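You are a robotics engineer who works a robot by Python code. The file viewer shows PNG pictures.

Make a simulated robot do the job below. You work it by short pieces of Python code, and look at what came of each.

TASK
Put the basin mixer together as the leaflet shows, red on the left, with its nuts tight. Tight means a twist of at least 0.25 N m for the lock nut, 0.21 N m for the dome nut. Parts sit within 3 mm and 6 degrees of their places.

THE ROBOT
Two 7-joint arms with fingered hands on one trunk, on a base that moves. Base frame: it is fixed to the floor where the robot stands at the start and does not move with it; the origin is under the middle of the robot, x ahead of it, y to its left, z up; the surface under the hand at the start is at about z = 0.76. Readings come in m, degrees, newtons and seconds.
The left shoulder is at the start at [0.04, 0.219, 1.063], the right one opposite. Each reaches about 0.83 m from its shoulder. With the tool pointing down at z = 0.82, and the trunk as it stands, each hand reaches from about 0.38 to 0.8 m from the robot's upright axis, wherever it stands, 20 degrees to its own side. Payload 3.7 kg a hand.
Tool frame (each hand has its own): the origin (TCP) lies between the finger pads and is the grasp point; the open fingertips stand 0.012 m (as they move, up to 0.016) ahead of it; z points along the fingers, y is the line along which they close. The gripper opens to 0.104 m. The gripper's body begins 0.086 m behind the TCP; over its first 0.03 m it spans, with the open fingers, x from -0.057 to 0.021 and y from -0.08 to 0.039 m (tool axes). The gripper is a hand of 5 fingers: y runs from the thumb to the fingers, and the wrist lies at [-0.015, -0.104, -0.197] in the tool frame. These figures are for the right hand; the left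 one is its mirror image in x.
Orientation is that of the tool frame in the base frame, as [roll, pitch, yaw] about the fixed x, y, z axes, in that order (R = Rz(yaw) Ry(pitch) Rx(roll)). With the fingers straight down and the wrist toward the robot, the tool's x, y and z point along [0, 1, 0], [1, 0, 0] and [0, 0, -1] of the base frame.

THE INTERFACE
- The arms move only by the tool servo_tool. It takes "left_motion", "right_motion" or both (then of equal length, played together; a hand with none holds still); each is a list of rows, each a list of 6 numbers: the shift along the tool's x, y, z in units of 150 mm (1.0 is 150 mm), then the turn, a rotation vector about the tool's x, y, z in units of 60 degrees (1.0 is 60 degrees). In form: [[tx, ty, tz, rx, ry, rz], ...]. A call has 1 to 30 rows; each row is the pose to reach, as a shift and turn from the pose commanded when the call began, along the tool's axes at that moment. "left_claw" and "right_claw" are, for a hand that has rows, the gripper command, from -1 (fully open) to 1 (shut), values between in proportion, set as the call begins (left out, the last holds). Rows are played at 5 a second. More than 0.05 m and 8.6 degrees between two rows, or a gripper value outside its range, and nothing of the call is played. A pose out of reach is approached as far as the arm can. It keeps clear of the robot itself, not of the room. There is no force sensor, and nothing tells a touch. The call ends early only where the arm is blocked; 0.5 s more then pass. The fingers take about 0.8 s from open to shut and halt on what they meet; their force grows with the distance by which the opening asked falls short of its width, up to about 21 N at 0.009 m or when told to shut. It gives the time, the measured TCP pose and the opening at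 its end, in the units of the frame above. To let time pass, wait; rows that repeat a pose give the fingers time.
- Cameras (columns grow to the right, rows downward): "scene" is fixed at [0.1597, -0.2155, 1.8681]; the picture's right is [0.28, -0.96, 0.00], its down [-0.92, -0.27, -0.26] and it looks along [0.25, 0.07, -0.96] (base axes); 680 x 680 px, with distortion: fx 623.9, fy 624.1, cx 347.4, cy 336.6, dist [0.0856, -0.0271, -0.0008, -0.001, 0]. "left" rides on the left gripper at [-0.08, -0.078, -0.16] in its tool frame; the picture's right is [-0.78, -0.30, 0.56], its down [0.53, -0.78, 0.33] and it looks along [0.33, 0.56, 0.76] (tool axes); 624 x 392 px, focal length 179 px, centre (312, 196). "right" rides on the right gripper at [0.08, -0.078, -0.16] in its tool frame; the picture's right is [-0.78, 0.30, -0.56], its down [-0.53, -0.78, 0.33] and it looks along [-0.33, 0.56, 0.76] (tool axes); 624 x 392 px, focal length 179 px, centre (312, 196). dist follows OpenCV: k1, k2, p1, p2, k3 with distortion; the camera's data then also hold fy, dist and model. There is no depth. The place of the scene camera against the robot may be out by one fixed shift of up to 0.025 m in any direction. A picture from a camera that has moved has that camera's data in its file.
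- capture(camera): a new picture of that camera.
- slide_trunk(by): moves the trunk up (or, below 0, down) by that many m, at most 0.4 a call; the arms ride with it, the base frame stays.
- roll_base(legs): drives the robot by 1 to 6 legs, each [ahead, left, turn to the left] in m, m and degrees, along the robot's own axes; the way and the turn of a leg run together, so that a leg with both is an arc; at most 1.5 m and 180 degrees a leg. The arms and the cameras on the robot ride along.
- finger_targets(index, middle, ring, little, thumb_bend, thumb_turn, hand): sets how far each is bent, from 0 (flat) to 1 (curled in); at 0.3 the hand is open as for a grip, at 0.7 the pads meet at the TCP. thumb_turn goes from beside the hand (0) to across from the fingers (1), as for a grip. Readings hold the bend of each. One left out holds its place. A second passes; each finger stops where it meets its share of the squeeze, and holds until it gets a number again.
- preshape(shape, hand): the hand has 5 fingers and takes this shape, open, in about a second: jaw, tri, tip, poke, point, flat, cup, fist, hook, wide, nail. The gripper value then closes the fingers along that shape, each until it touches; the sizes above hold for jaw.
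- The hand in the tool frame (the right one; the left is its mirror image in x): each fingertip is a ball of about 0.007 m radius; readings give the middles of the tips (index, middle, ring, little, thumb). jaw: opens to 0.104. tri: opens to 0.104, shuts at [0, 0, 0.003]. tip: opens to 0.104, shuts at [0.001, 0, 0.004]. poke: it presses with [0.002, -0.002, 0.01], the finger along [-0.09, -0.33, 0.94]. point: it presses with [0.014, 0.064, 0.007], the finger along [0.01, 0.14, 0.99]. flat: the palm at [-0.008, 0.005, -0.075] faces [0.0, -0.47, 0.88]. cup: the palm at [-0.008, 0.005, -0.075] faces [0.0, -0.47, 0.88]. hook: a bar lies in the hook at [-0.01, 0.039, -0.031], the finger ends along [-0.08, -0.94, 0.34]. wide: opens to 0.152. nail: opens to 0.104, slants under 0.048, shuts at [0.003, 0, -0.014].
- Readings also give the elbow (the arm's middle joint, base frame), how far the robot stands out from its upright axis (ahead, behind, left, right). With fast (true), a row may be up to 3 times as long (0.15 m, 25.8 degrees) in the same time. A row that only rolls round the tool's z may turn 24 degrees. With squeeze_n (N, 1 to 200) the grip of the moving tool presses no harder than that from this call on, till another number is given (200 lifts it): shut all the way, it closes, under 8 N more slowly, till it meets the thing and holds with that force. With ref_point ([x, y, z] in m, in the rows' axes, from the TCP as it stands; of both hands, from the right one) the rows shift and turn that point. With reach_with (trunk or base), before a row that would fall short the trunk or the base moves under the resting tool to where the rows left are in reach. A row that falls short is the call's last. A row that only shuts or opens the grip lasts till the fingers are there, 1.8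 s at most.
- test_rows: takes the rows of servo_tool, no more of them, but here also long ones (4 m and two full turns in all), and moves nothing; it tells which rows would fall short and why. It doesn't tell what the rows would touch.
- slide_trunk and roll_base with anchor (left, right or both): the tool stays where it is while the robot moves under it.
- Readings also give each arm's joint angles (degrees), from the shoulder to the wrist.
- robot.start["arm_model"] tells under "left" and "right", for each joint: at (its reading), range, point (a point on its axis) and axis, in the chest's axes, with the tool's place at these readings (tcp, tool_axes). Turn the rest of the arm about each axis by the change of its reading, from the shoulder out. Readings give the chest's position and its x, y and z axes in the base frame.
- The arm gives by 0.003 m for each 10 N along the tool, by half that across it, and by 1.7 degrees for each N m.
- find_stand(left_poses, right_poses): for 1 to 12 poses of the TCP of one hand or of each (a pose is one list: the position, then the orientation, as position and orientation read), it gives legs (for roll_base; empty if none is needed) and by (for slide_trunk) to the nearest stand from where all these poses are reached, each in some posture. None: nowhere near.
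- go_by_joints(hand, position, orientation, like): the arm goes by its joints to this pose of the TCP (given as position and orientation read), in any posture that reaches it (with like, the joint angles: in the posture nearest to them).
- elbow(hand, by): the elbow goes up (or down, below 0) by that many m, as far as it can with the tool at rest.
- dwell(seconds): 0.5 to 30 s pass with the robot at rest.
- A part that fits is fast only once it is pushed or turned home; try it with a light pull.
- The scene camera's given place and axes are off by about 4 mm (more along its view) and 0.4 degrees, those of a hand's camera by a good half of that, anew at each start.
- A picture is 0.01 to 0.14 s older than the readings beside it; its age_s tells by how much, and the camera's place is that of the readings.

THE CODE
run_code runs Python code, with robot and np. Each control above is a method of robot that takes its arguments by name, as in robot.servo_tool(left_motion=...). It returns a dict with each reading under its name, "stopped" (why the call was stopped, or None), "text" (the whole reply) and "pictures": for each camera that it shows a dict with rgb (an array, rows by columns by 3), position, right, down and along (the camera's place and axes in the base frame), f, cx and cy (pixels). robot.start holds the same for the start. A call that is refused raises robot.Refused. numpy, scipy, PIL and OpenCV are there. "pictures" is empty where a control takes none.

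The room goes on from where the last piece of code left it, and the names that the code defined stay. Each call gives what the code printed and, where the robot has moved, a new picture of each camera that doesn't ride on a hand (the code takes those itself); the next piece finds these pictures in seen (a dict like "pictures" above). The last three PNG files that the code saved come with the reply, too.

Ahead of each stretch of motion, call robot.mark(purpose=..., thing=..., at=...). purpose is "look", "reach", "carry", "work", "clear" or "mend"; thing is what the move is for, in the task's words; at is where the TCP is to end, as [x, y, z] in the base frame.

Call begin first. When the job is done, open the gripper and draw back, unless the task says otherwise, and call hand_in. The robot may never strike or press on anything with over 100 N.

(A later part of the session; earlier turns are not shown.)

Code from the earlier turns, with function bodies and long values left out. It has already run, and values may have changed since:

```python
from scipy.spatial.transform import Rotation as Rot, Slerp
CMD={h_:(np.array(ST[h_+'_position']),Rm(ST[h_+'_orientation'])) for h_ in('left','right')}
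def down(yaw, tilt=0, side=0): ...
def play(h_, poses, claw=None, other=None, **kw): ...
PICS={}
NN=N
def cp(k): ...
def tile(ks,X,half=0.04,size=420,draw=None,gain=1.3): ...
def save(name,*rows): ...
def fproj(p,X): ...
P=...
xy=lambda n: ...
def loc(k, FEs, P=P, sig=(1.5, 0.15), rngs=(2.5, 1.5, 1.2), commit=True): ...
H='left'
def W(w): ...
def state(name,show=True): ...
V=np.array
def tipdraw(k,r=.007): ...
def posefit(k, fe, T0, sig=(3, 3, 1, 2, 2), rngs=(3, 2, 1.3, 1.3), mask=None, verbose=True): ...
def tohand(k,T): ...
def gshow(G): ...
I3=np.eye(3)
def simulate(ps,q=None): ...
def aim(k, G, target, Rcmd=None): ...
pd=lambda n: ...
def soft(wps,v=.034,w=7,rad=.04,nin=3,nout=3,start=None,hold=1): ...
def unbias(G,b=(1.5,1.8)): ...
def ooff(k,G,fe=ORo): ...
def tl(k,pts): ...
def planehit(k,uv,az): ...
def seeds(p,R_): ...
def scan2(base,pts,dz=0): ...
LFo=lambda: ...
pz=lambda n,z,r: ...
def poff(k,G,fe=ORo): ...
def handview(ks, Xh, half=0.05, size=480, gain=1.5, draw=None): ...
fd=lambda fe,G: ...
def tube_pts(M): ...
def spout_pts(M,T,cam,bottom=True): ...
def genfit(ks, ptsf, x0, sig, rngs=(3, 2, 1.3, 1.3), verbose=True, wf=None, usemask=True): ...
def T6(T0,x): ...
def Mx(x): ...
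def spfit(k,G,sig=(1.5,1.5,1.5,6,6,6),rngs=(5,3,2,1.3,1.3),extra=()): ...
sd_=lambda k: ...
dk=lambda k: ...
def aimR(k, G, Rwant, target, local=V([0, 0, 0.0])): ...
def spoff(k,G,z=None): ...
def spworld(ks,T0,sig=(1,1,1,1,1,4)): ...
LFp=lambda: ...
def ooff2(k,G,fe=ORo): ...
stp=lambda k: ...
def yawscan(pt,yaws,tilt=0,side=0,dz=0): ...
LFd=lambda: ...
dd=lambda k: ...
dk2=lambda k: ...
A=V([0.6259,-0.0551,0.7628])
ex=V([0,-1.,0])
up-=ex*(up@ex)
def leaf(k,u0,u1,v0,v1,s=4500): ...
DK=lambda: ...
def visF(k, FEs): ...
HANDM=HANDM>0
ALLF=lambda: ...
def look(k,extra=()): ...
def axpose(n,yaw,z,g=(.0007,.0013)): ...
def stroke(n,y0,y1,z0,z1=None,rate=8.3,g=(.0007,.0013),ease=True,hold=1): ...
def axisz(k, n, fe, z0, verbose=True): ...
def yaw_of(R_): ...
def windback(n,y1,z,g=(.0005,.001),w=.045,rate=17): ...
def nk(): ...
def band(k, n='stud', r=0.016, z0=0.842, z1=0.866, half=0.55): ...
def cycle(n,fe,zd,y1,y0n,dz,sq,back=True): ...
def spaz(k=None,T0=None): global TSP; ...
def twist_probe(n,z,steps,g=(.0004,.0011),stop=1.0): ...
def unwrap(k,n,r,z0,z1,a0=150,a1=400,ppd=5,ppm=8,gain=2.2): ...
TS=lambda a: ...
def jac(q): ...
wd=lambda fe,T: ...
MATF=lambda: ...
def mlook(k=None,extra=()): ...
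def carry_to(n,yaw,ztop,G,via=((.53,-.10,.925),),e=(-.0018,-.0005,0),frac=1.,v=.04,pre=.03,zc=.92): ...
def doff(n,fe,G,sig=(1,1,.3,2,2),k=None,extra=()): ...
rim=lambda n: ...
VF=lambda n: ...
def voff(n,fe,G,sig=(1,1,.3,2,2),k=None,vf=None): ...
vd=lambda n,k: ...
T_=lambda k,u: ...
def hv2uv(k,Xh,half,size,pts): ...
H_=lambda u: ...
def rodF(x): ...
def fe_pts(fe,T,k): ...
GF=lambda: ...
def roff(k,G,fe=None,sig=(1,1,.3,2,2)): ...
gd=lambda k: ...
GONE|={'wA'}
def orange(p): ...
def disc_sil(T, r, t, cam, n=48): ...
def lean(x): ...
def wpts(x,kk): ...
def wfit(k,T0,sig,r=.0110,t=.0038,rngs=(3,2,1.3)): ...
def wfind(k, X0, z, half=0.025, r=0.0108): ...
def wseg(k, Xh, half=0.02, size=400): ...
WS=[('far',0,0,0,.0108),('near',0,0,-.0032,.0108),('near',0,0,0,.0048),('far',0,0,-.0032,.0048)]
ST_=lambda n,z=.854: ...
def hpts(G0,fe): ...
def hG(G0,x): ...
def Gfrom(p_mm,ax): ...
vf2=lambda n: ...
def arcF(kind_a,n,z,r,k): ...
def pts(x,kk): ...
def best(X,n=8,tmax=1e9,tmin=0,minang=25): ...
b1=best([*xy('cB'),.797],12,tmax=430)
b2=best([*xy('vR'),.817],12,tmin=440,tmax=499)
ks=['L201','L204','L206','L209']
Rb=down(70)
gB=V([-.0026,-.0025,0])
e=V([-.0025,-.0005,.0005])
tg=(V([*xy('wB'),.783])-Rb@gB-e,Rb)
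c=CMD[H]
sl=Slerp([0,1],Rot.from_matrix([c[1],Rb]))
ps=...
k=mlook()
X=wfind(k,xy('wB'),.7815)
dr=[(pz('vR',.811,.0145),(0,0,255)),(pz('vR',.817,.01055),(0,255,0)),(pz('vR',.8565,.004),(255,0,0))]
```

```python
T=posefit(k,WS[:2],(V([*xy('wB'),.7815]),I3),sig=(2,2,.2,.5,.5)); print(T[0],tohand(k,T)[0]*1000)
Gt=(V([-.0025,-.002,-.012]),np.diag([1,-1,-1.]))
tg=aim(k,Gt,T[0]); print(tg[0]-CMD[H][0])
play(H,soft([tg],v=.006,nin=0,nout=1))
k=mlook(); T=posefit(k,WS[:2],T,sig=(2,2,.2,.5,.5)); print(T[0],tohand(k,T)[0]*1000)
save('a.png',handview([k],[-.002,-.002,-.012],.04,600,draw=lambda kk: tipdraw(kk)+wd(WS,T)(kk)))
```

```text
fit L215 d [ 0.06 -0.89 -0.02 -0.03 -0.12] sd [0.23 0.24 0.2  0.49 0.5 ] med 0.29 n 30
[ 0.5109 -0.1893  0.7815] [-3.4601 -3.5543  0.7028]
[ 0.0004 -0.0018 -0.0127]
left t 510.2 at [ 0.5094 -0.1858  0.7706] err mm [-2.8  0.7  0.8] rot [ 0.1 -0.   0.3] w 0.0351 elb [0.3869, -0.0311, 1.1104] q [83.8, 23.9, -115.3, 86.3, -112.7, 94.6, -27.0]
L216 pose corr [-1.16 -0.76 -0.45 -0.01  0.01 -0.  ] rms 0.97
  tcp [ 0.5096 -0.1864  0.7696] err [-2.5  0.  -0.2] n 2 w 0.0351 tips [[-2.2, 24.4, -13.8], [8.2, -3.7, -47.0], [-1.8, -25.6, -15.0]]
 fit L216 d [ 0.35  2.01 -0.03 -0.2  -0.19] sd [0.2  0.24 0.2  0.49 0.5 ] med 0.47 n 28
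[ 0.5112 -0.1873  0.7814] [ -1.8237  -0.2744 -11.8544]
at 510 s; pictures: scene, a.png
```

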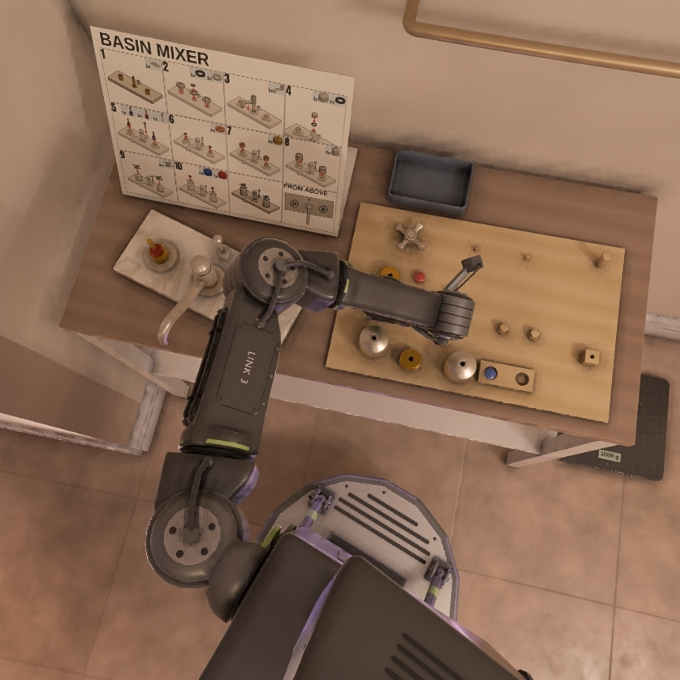

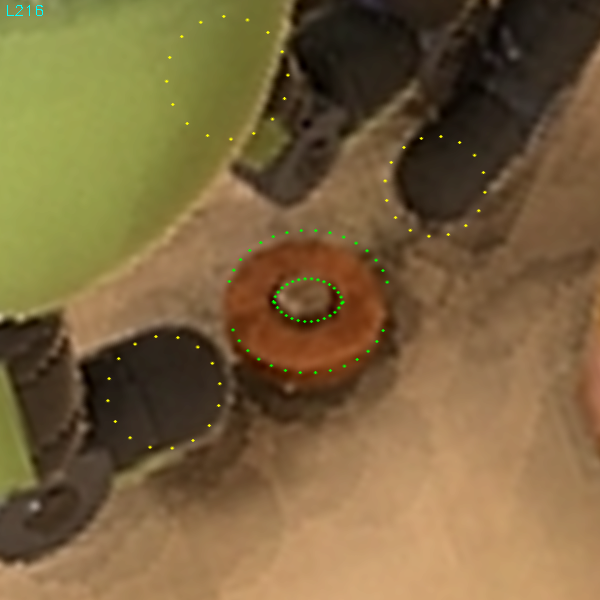

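```python
play(H,[CMD[H]],claw=1,squeeze_n=6)
k=mlook()
save('a.png',handview(['L216',k,'L208'],[-.002,-.002,-.012],.035,500,draw=lambda kk: tipdraw(kk)))
```

```text
left t 511.9 at [ 0.5101 -0.1849  0.7717] err mm [-2.1  1.6  1.9] rot [ 0.1 -0.   0.3] w 0.0139 elb [0.3902, -0.0288, 1.1101] q [83.8, 24.0, -115.3, 86.4, -112.7, 94.6, -27.0]
L217 pose corr [-0.97 -1.03 -0.98 -0.01  0.01 -0.01] rms 1.2
  tcp [ 0.5096 -0.1867  0.7705] err [-2.5 -0.2  0.7] n 2 w 0.0139 tips [[-3.0, 13.7, -13.3], [7.7, -5.4, -52.0], [-2.4, -17.3, -13.7]]
at 512 s; pictures: scene, a.png
```

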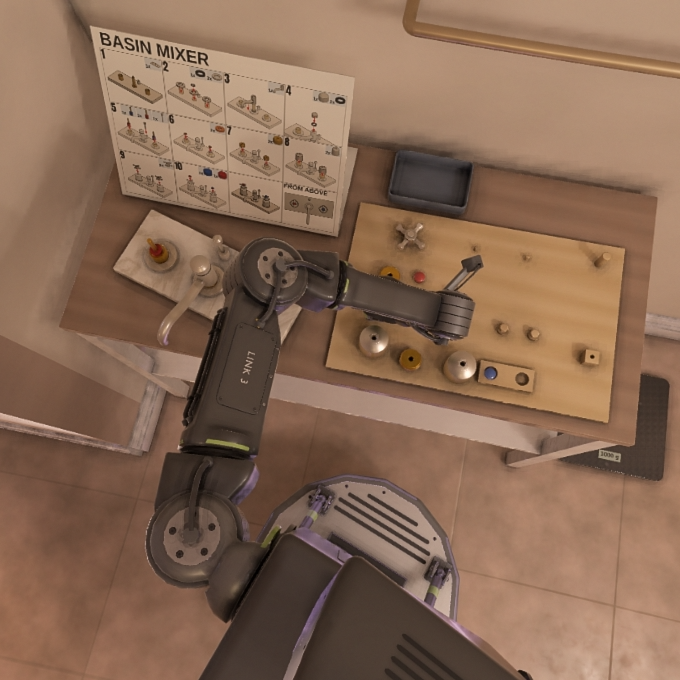

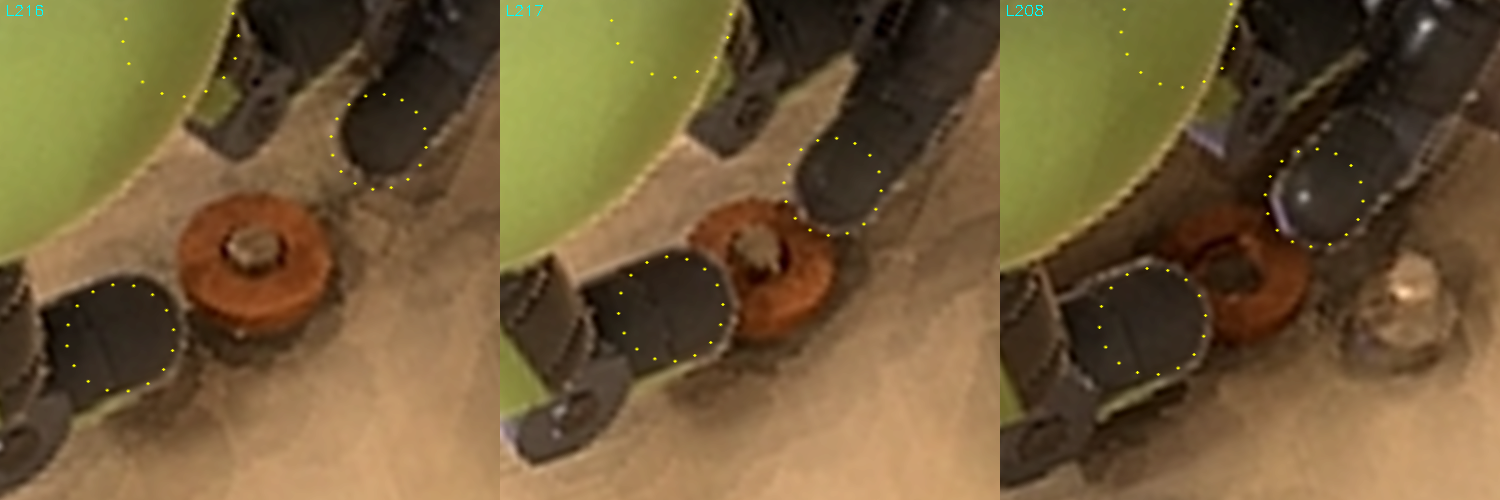

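```python
robot.mark(purpose='carry',thing='washer',at=[*xy('vL'),.85])
c=CMD[H]; play(H,[(c[0]+[min(z*.15,.0007),-min(z*.1,.0004),z],c[1]) for z in (.0015,.004,.007,.011,.017,.024,.028)])
GONE|={'wB'}
k=mlook()
G0=Gfrom([-2.7,-2.0,-10.3],(0,0)); x=genfit([k],hpts(G0,WS),np.zeros(5),[1.5,1.5,.3,12,12],(2.5,1.5,1.2)); Gw=hG(G0,x); gshow(Gw)
save('a.png',handview(['L217',k,'L209'],[-.002,-.002,-.012],.025,500,gain=1.8,draw=lambda kk: fd(WS,Gw)(kk) if kk==k else []))
```

```text
left t 513.8 at [ 0.5112 -0.1867  0.7963] err mm [-1.7  0.2 -1.5] rot [ 0.1 -0.   0.3] w 0.0135 elb [0.3913, -0.0214, 1.1231] q [86.6, 25.1, -114.1, 88.8, -111.0, 97.0, -27.5]
L218 pose corr [-1.75 -1.14 -1.4  -0.01  0.01 -0.01] rms 1.29
  tcp [ 0.5105 -0.1873  0.7963] err [-2.4 -0.5 -1.5] n 2 w 0.0135 tips [[-3.0, 13.7, -13.3], [8.1, -2.5, -58.4], [-2.4, -17.3, -13.7]]
 x [-0.38  0.42  0.03 -0.63  1.96] 
 sd [0.19 0.2  0.29 1.75 1.77] med 0.13 n 55
  in hand mm [ -3.08  -1.58 -10.27] axis [-1.96 -0.63]
at 514 s; pictures: scene, a.png
```

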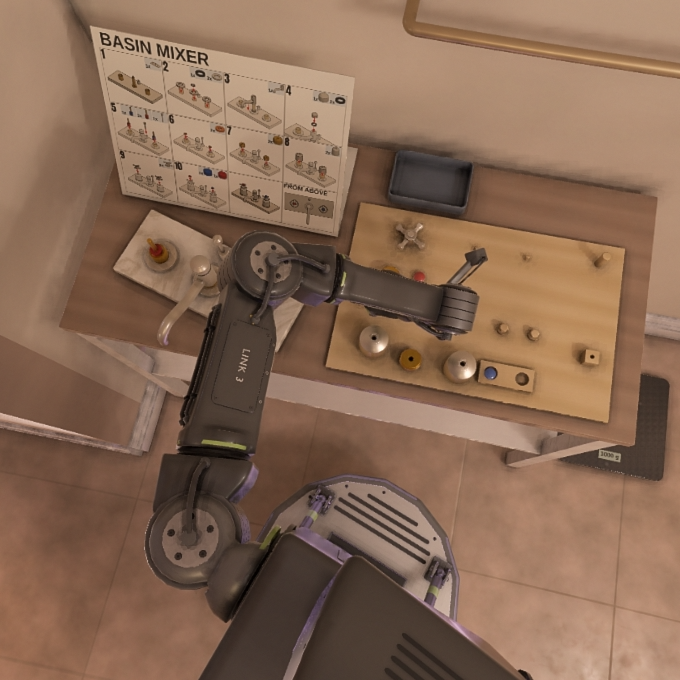

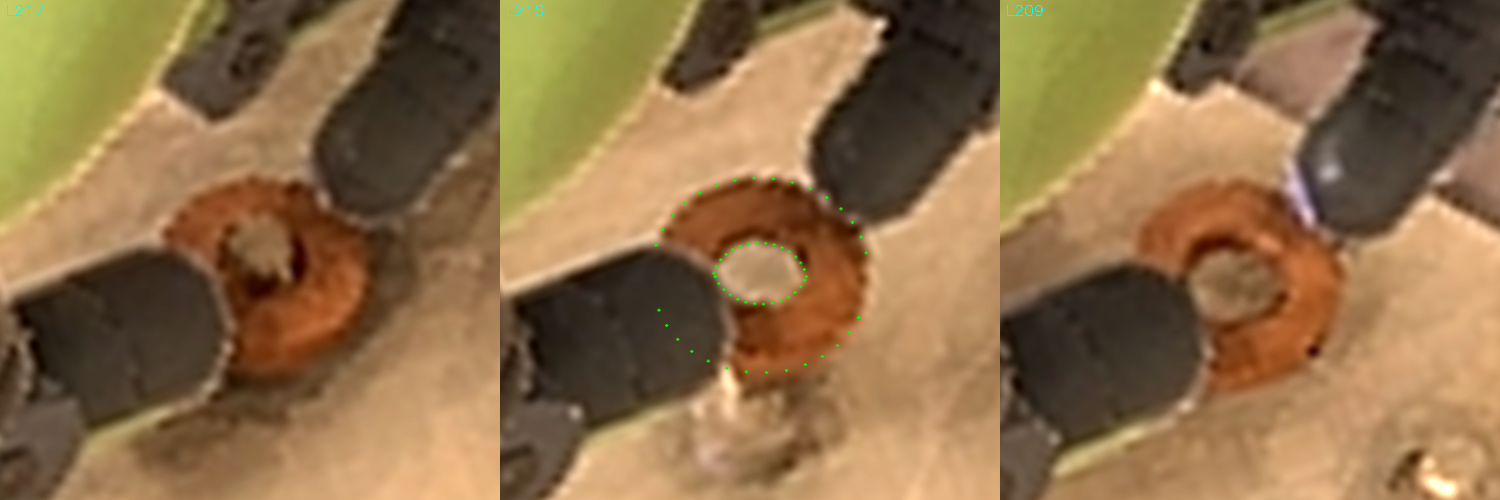

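```python
Rc=down(70); e=V([-.0012,-.0012,0])
tg=(V([*xy('vL'),.8655])-Rc@Gw[0]-e,Rc); c=CMD[H]
ps=soft([(V([.511,-.16,.865]),Rc),(V([.495,.10,.89]),Rc),(V([.486,.225,.885]),Rc),tg],v=.033,w=4,rad=.04,nin=2,nout=4)
simulate(ps); print(np.array([p for p,_ in ps]).round(3))
robot.mark(purpose='carry',thing='washer',at=tg[0].round(4).tolist())
play(H,ps)
k,T,Gn,o=voff('vL',WS,Gw,sig=(1.,1.,.2,3,3))
ST_=lambda n,z=.8562:[(pz(n,z,.004),(255,0,0))]
save('a.png',handview([k],[-.002,-.002,.012],.05,800,draw=lambda kk: fd(WS,Gn)(kk)+vd('vL',kk)+ST_('vL')))
```

```text
sim: rows 19 margin 14.0 elbow ymax 0.239 end q [ 105.   91. -123.   98. -131.   77.  -78.] [0.1675 0.2387 1.1426]
[[ 0.513 -0.183  0.807]
 [ 0.512 -0.175  0.828]
 [ 0.511 -0.157  0.856]
 [ 0.509 -0.127  0.868]
 [ 0.507 -0.097  0.871]
 [ 0.505 -0.065  0.874]
 [ 0.503 -0.032  0.877]
 [ 0.501  0.001  0.88 ]
 [ 0.499  0.033  0.884]
 [ 0.497  0.066  0.887]
 [ 0.495  0.099  0.889]
 [ 0.493  0.132  0.889]
 [ 0.491  0.161  0.888]
 [ 0.488  0.194  0.886]
 [ 0.486  0.22   0.883]
 [ 0.485  0.235  0.871]
 [ 0.484  0.243  0.861]
 [ 0.484  0.247  0.855]
 [ 0.484  0.247  0.855]]
left t 518.6 at [0.4799 0.248  0.8561] err mm [-3.6  0.9  0.9] rot [ 0.  -0.   0.3] w 0.0138 elb [0.1629, 0.2394, 1.1431] q [99.6, 91.8, -116.9, 99.1, -131.2, 77.7, -77.8]
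L219 pose corr [-0.26 -0.85  0.49 -0.    0.    0.  ] rms 1.15
 fit L219 d [ 0.14  0.17 -0.01 -0.16  2.02] sd [0.14 0.17 0.2  1.32 1.67] med 0.15 n 52
  in hand mm [ -3.16  -1.37 -10.26] axis [-3.8  0.2]
  L219 off [ -1.4   0.8 866.1] tilt [ 3.5 -1.1] err [-2.8 -0.6  0.6] 0.0138
at 519 s; pictures: scene, a.png
```

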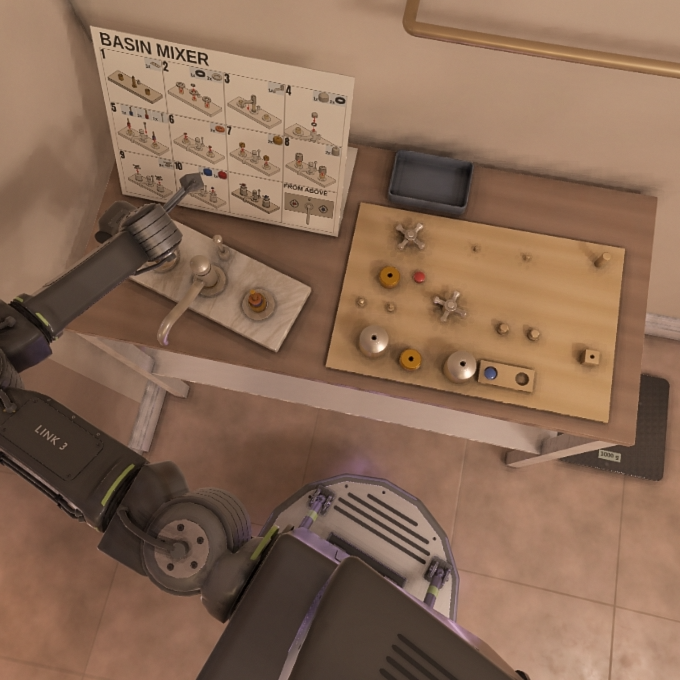

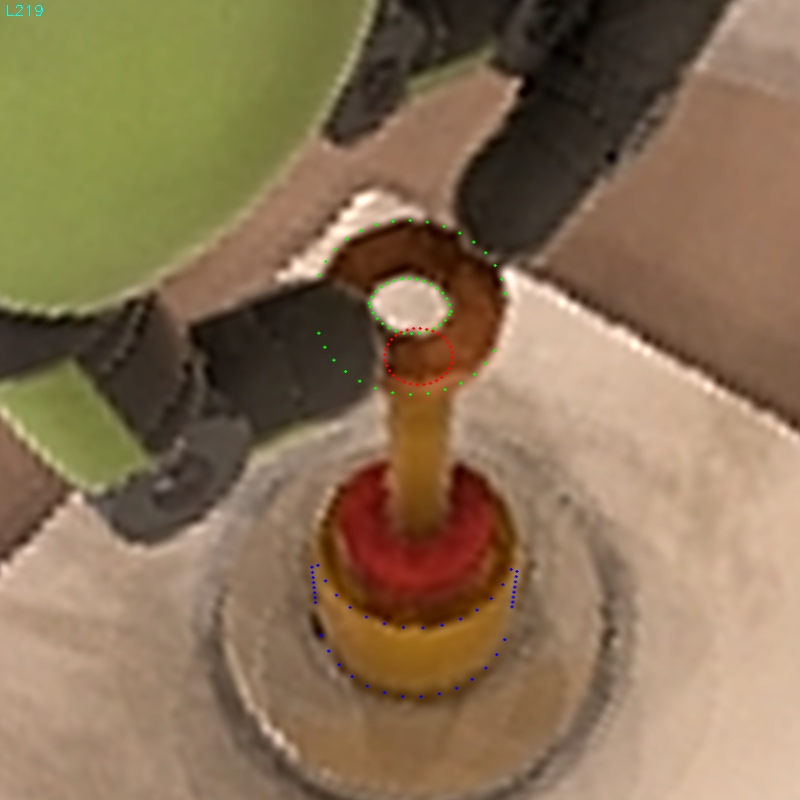

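```python
Gw=Gn; tg=aim(k,Gw,[*xy('vL'),.8605]); print(tg[0]-CMD[H][0])
play(H,soft([tg],v=.004,nin=0,nout=1))
k,T,Gn,o=voff('vL',WS,Gw,sig=(.5,.5,.2,2,2))
save('a.png',handview([k],[-.002,-.002,.005],.035,700,draw=lambda kk: fd(WS,Gn)(kk)+vd('vL',kk)+ST_('vL')),handview([k],[-.002,-.002,-.01],.016,400,gain=2))
```

```text
[ 0.0014 -0.0008 -0.0056]
left t 519.2 at [0.4825 0.2478 0.85  ] err mm [-2.5  1.5  0.4] rot [ 0.  -0.   0.3] w 0.0138 elb [0.1695, 0.2392, 1.1417] q [98.7, 90.9, -117.5, 98.3, -131.2, 76.5, -76.8]
L220 pose corr [-0.   -0.56 -0.05  0.   -0.    0.  ] rms 0.92
 fit L220 d [ 0.21  0.19 -0.01  1.32 -0.76] sd [0.15 0.18 0.19 1.33 1.52] med 0.27 n 52
  in hand mm [ -3.29  -1.12 -10.25] axis [-3.54 -1.29]
  L220 off [  1.1   0.3 859.4] tilt [ 2.9 -2.3] err [-1.9 -0.5 -0.4] 0.0138
at 519 s; pictures: scene, a.png
```

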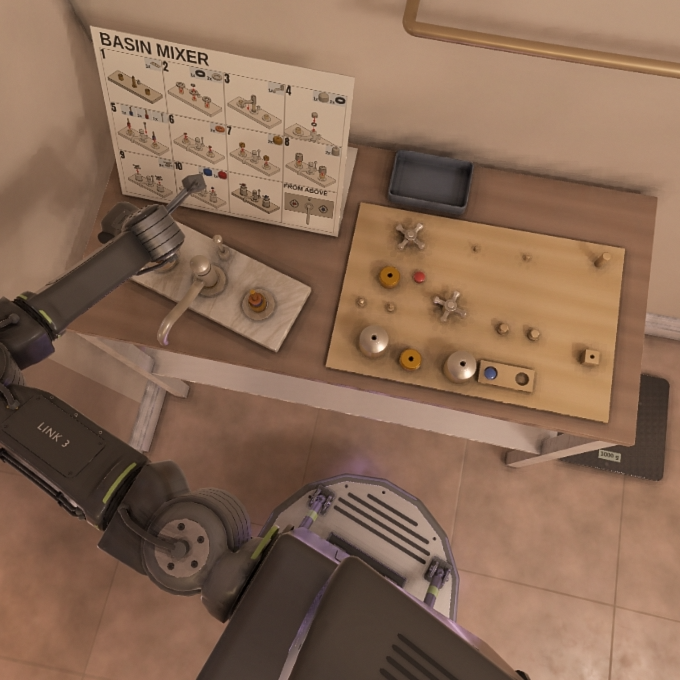

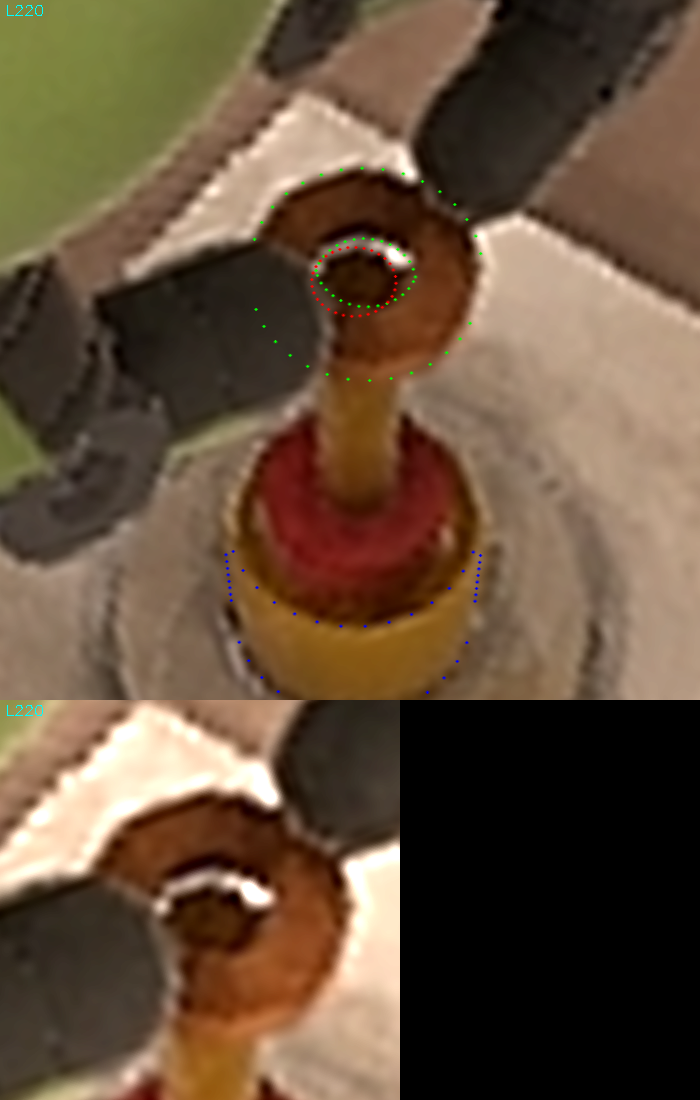

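```python
c=CMD[H]; play(H,[(c[0]+V(d),c[1]) for d in ([-.0007,-.0003,-.0005],[-.0007,-.0003,-.002],[-.0006,-.0003,-.004])])
k,T,Gn,o=voff('vL',WS,Gw,sig=(.5,.5,.4,3,3))
save('a.png',handview(['L220',k],[-.002,-.002,.0],.03,600,draw=lambda kk: ST_('vL')))
```

```text
left t 520.3 at [0.4825 0.2477 0.8465] err mm [-1.9  1.7  0.9] rot [-0.  -0.1  0.1] w 0.0138 elb [0.1654, 0.2368, 1.1416] q [98.2, 90.7, -117.8, 98.1, -131.4, 75.9, -76.3]
L221 pose corr [-1.36 -1.5   0.35 -0.    0.    0.  ] rms 1.18
 fit L221 d [ 0.25 -0.   -0.1   0.28  0.72] sd [0.18 0.27 0.35 1.88 2.13] med 0.24 n 44
  in hand mm [ -3.4   -1.29 -10.16] axis [-4.57  0.19]
  L221 off [  1.2  -0.4 855.9] tilt [ 4.3 -1.3] err [-1.2 -0.7  0.2] 0.0138
at 520 s; pictures: scene, a.png
```

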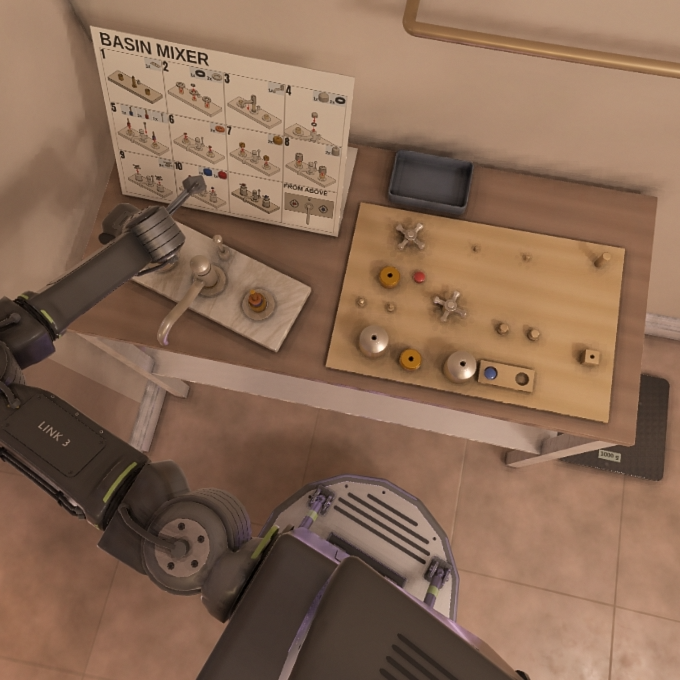

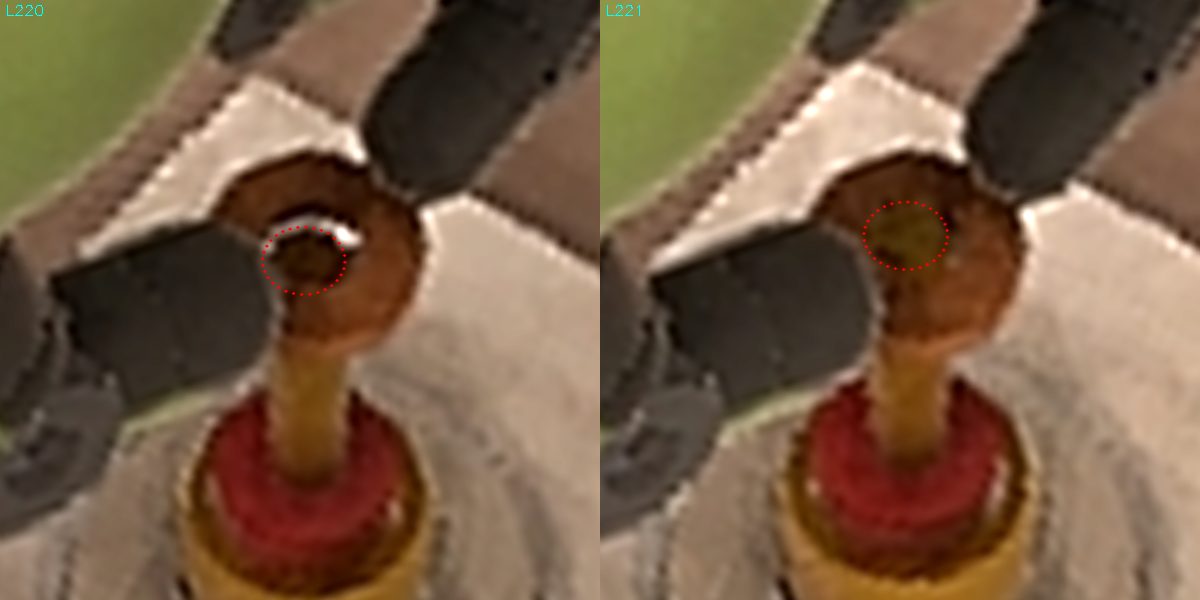

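```python
c=CMD[H]; tg=(c[0]+[-.0008,.0002,-.0342],c[1])
robot.mark(purpose='carry',thing='washer',at=tg[0].round(4).tolist())
play(H,soft([tg],v=.007,nin=2,nout=2,hold=0))
k,T,Gn,o=voff('vL',WS,Gw,sig=(1,1,.5,3,3))
if abs(o[2]-.8215)<.003:
    c=CMD[H]; robot.mark(purpose='clear',thing='washer',at=(c[0]+[0,0,.002]).round(4).tolist())
    play(H,[(c[0]+[0,0,.0005],c[1]),(c[0]+[0,0,.001],c[1]),(c[0]+[0,0,.002],c[1])],claw=W(.04),squeeze_n=200)
k2=nk(); state(k2,False); NN[k2]=NN[k].copy(); loc(k2,VF('vL'),sig=(3,.05),rngs=(3,2,1.2)); zw=axisz(k2,'vL',WS[:2],.821)
save('a.png',handview([k,k2],[-.002,-.005,-.01],.04,600,draw=lambda kk: ST_('vL')+vd('vL',kk)))
```

```text
left t 521.9 at [0.4815 0.2459 0.8124] err mm [-2.1 -0.3  1. ] rot [-0.  -0.1  0.2] w 0.0138 elb [0.1803, 0.2334, 1.1424] q [93.9, 88.2, -120.3, 95.9, -132.5, 70.7, -71.4]
L222 pose corr [-1.25  0.06 -0.17 -0.    0.    0.  ] rms 1.17
 fit L222 d [ 0.16 -0.17 -0.09  0.08 -1.7 ] sd [0.21 0.34 0.46 1.95 2.06] med 0.27 n 52
  in hand mm [ -3.37  -1.47 -10.16] axis [-2.24 -0.45]
  L222 off [ -0.3   0.3 820.3] tilt [ 1.9 -1.1] err [-1.8 -0.  -1.3] 0.0138
left t 523.6 at [0.4802 0.2465 0.8148] err mm [-3.4  0.3  1.4] rot [ 0.1 -0.1  0.1] w 0.0408 elb [0.1786, 0.234, 1.1407] q [94.0, 88.4, -120.1, 96.2, -132.5, 71.0, -71.6]
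L223 pose corr [ 0.12 -0.46 -1.91 -0.   -0.    0.  ] rms 0.95
  height L223 820.03 [-0.09 -0.04]
at 524 s; pictures: scene, a.png
```

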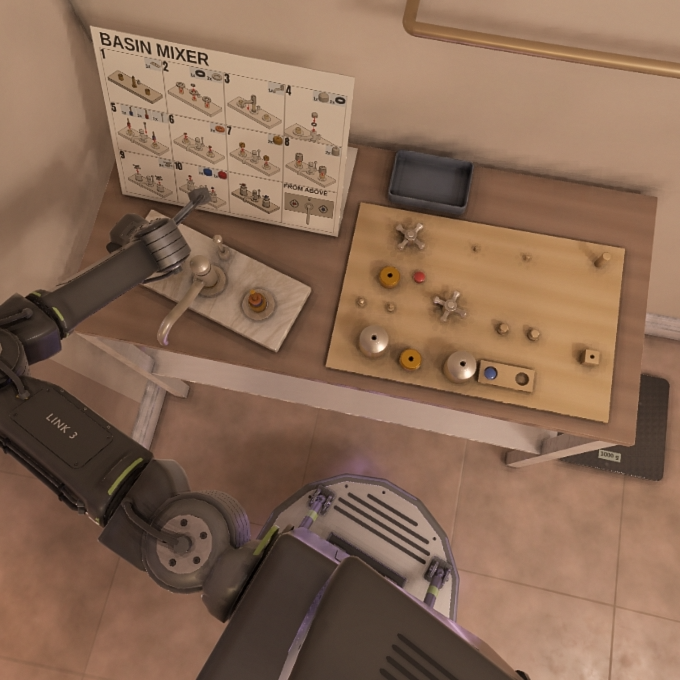

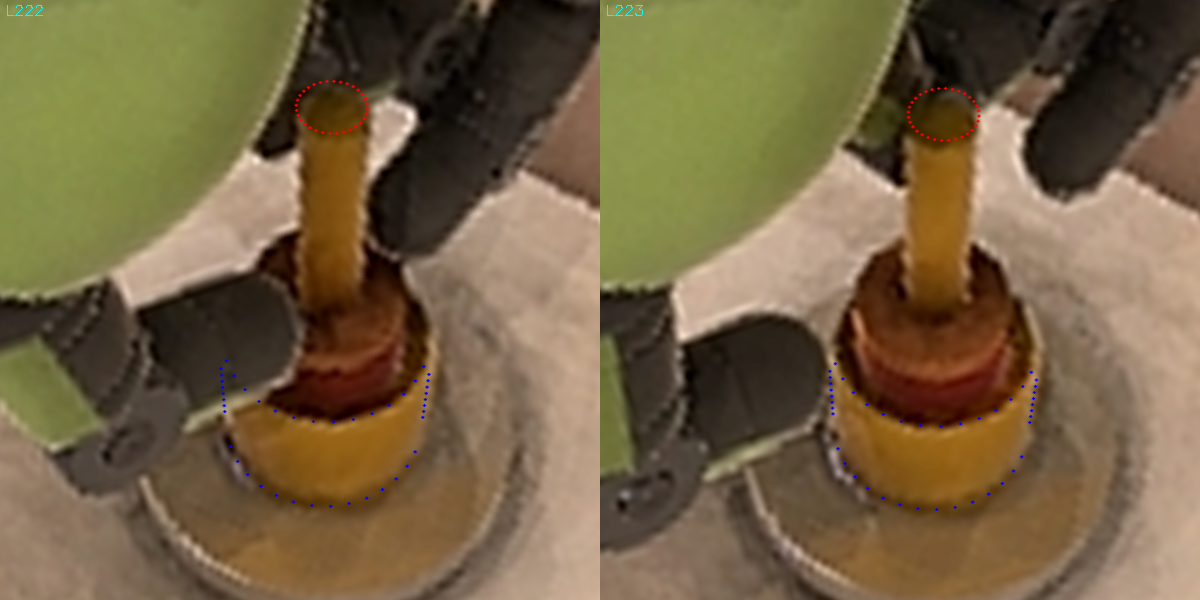

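```python
print(A if np.size(A)<5 else 'A overwritten',ex,up)
X=A+(.55-.43)*ex+.12*up/np.linalg.norm(up); print(X)
bb=best([.66,.2,.86],10,minang=0); print(bb)
b1=best([*xy('nutA'),.785],8,minang=30); b2=best([*xy('nutB'),.785],8,minang=30); print(b1,b2)
save('a.png',tile([b[1] for b in b1[:4]],V([*xy('nutA'),.782]),.03,400,gain=1.6),tile([b[1] for b in b2[:4]],V([*xy('nutB'),.782]),.03,400,gain=1.6))
```

```text
[ 0.6259 -0.0551  0.7628] [ 0. -1.  0.] [0.1112 0.     0.2633]
[ 0.6726 -0.1751  0.8733]
[(np.float64(0.4), 'L143', 37, 360.8), (np.float64(0.41), 'L139', 37, 345.3), (np.float64(0.43), 'L222', 52, 521.9), (np.float64(0.44), 'L223', 52, 523.6), (np.float64(0.47), 'L124', 38, 288.2), (np.float64(0.47), 'L125', 38, 288.9), (np.float64(0.51), 'L123', 36, 286.9), (np.float64(0.58), 'L221', 44, 520.3), (np.float64(0.59), 'L220', 43, 519.2), (np.float64(0.62), 'L219', 42, 518.6)]
[(np.float64(0.63), 'L26', 33, 50.9), (np.float64(0.68), 'L126', 49, 292.1), (np.float64(0.72), 'L21', 31, 43.6), (np.float64(0.76), 'L136', 51, 333.6), (np.float64(0.77), 'L130', 51, 308.9), (np.float64(0.77), 'L134', 51, 325.3), (np.float64(0.78), 'L132', 50, 317.0), (np.float64(0.79), 'L128', 51, 300.3)] [(np.float64(0.69), 'L209', 38, 496.6), (np.float64(0.73), 'L216', 44, 510.2), (np.float64(0.74), 'L217', 44, 511.9), (np.float64(0.78), 'L215', 41, 509.3), (np.float64(0.85), 'L218', 39, 513.8), (np.float64(0.95), 'L79a', 61, 187.1), (np.float64(0.95), 'L79b', 61, 187.8), (np.float64(0.95), 'L80', 61, 189.1)]
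at 524 s; pictures: a.png
```

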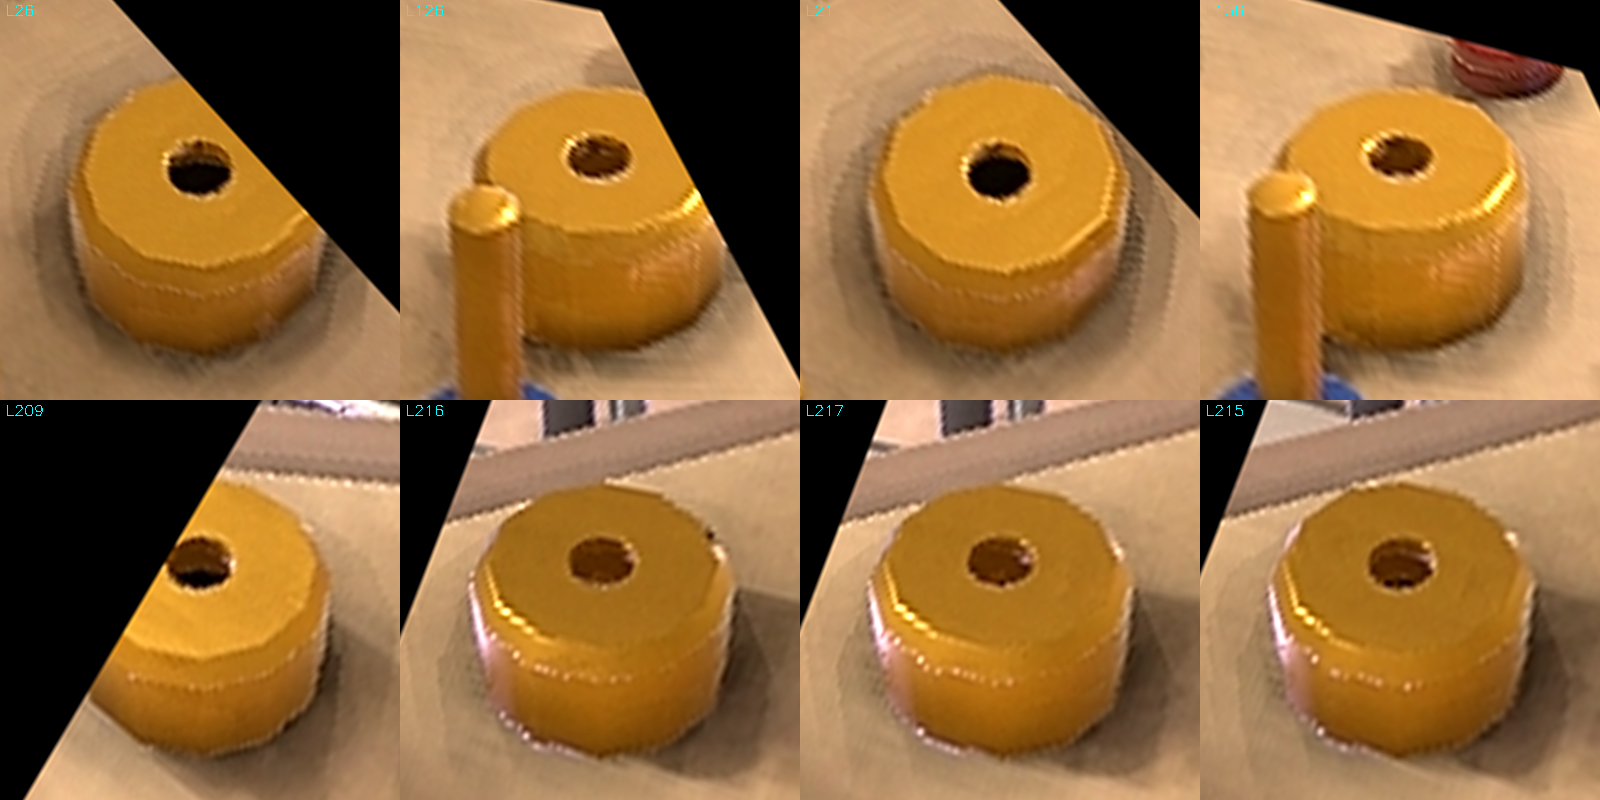

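```python
im=leaf('L143',-.0,.43,.0,.19,s=3600); im2=leaf('L124',-.0,.43,.0,.19,s=3600)
save('a.png',im,im2)
```

```text
at 524 s; pictures: a.png
```

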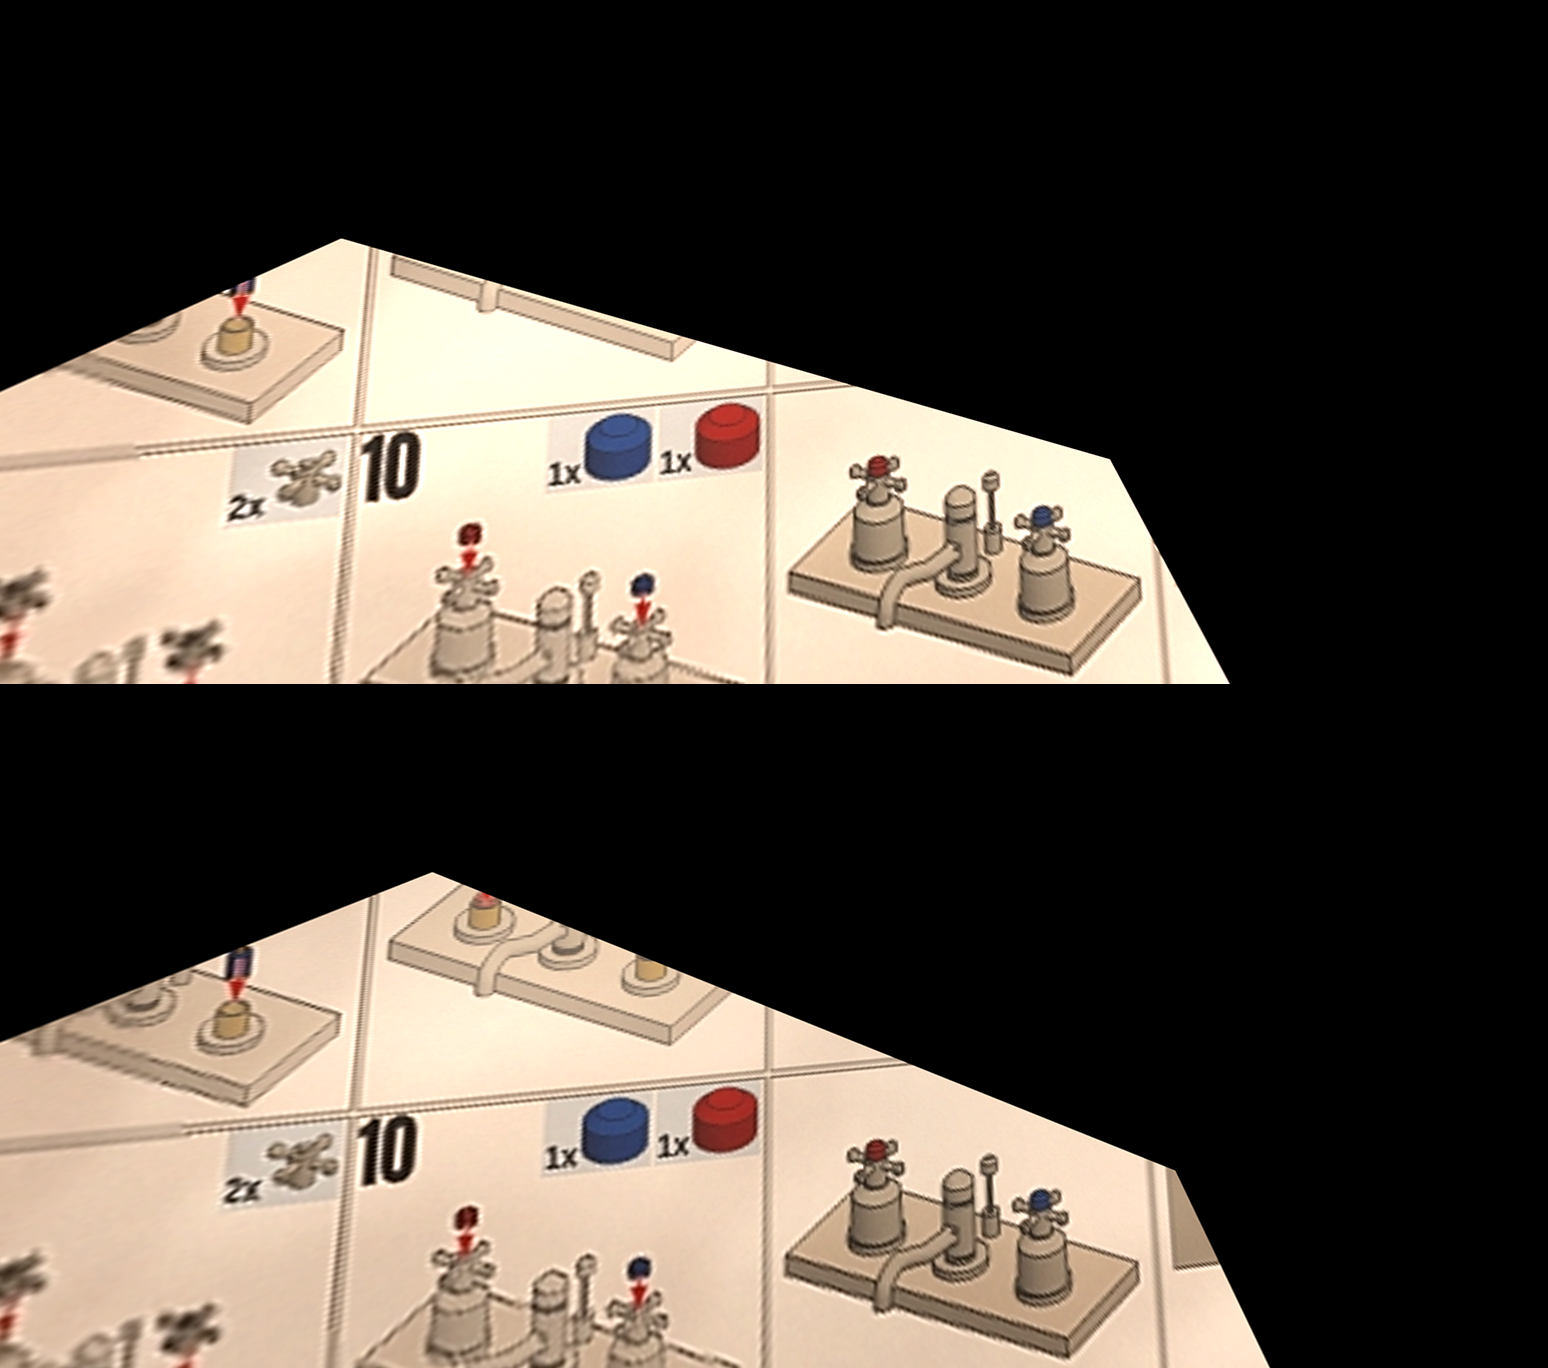

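```python
rows=[]
for X in ([.684,.12,.895],[.684,.01,.895],[.648,.01,.81]):
    bb=best(X,3,minang=0); print(bb); rows.append(tile([b[1] for b in bb],V(X),.07,520,gain=1.5))
save('a.png',*rows)
```

```text
[(np.float64(0.47), 'L162', 54, 402.1), (np.float64(0.47), 'L163', 54, 403.4), (np.float64(0.69), 'L191', 52, 460.9)]
[(np.float64(0.38), 'L187', 42, 455.8), (np.float64(0.42), 'L186', 40, 455.1), (np.float64(0.6), 'L65', 52, 152.0)]
[(np.float64(0.5), 'L64', 52, 149.3), (np.float64(0.53), 'L63', 50, 148.2), (np.float64(0.57), 'L85', 49, 200.5)]
at 524 s; pictures: a.png
```

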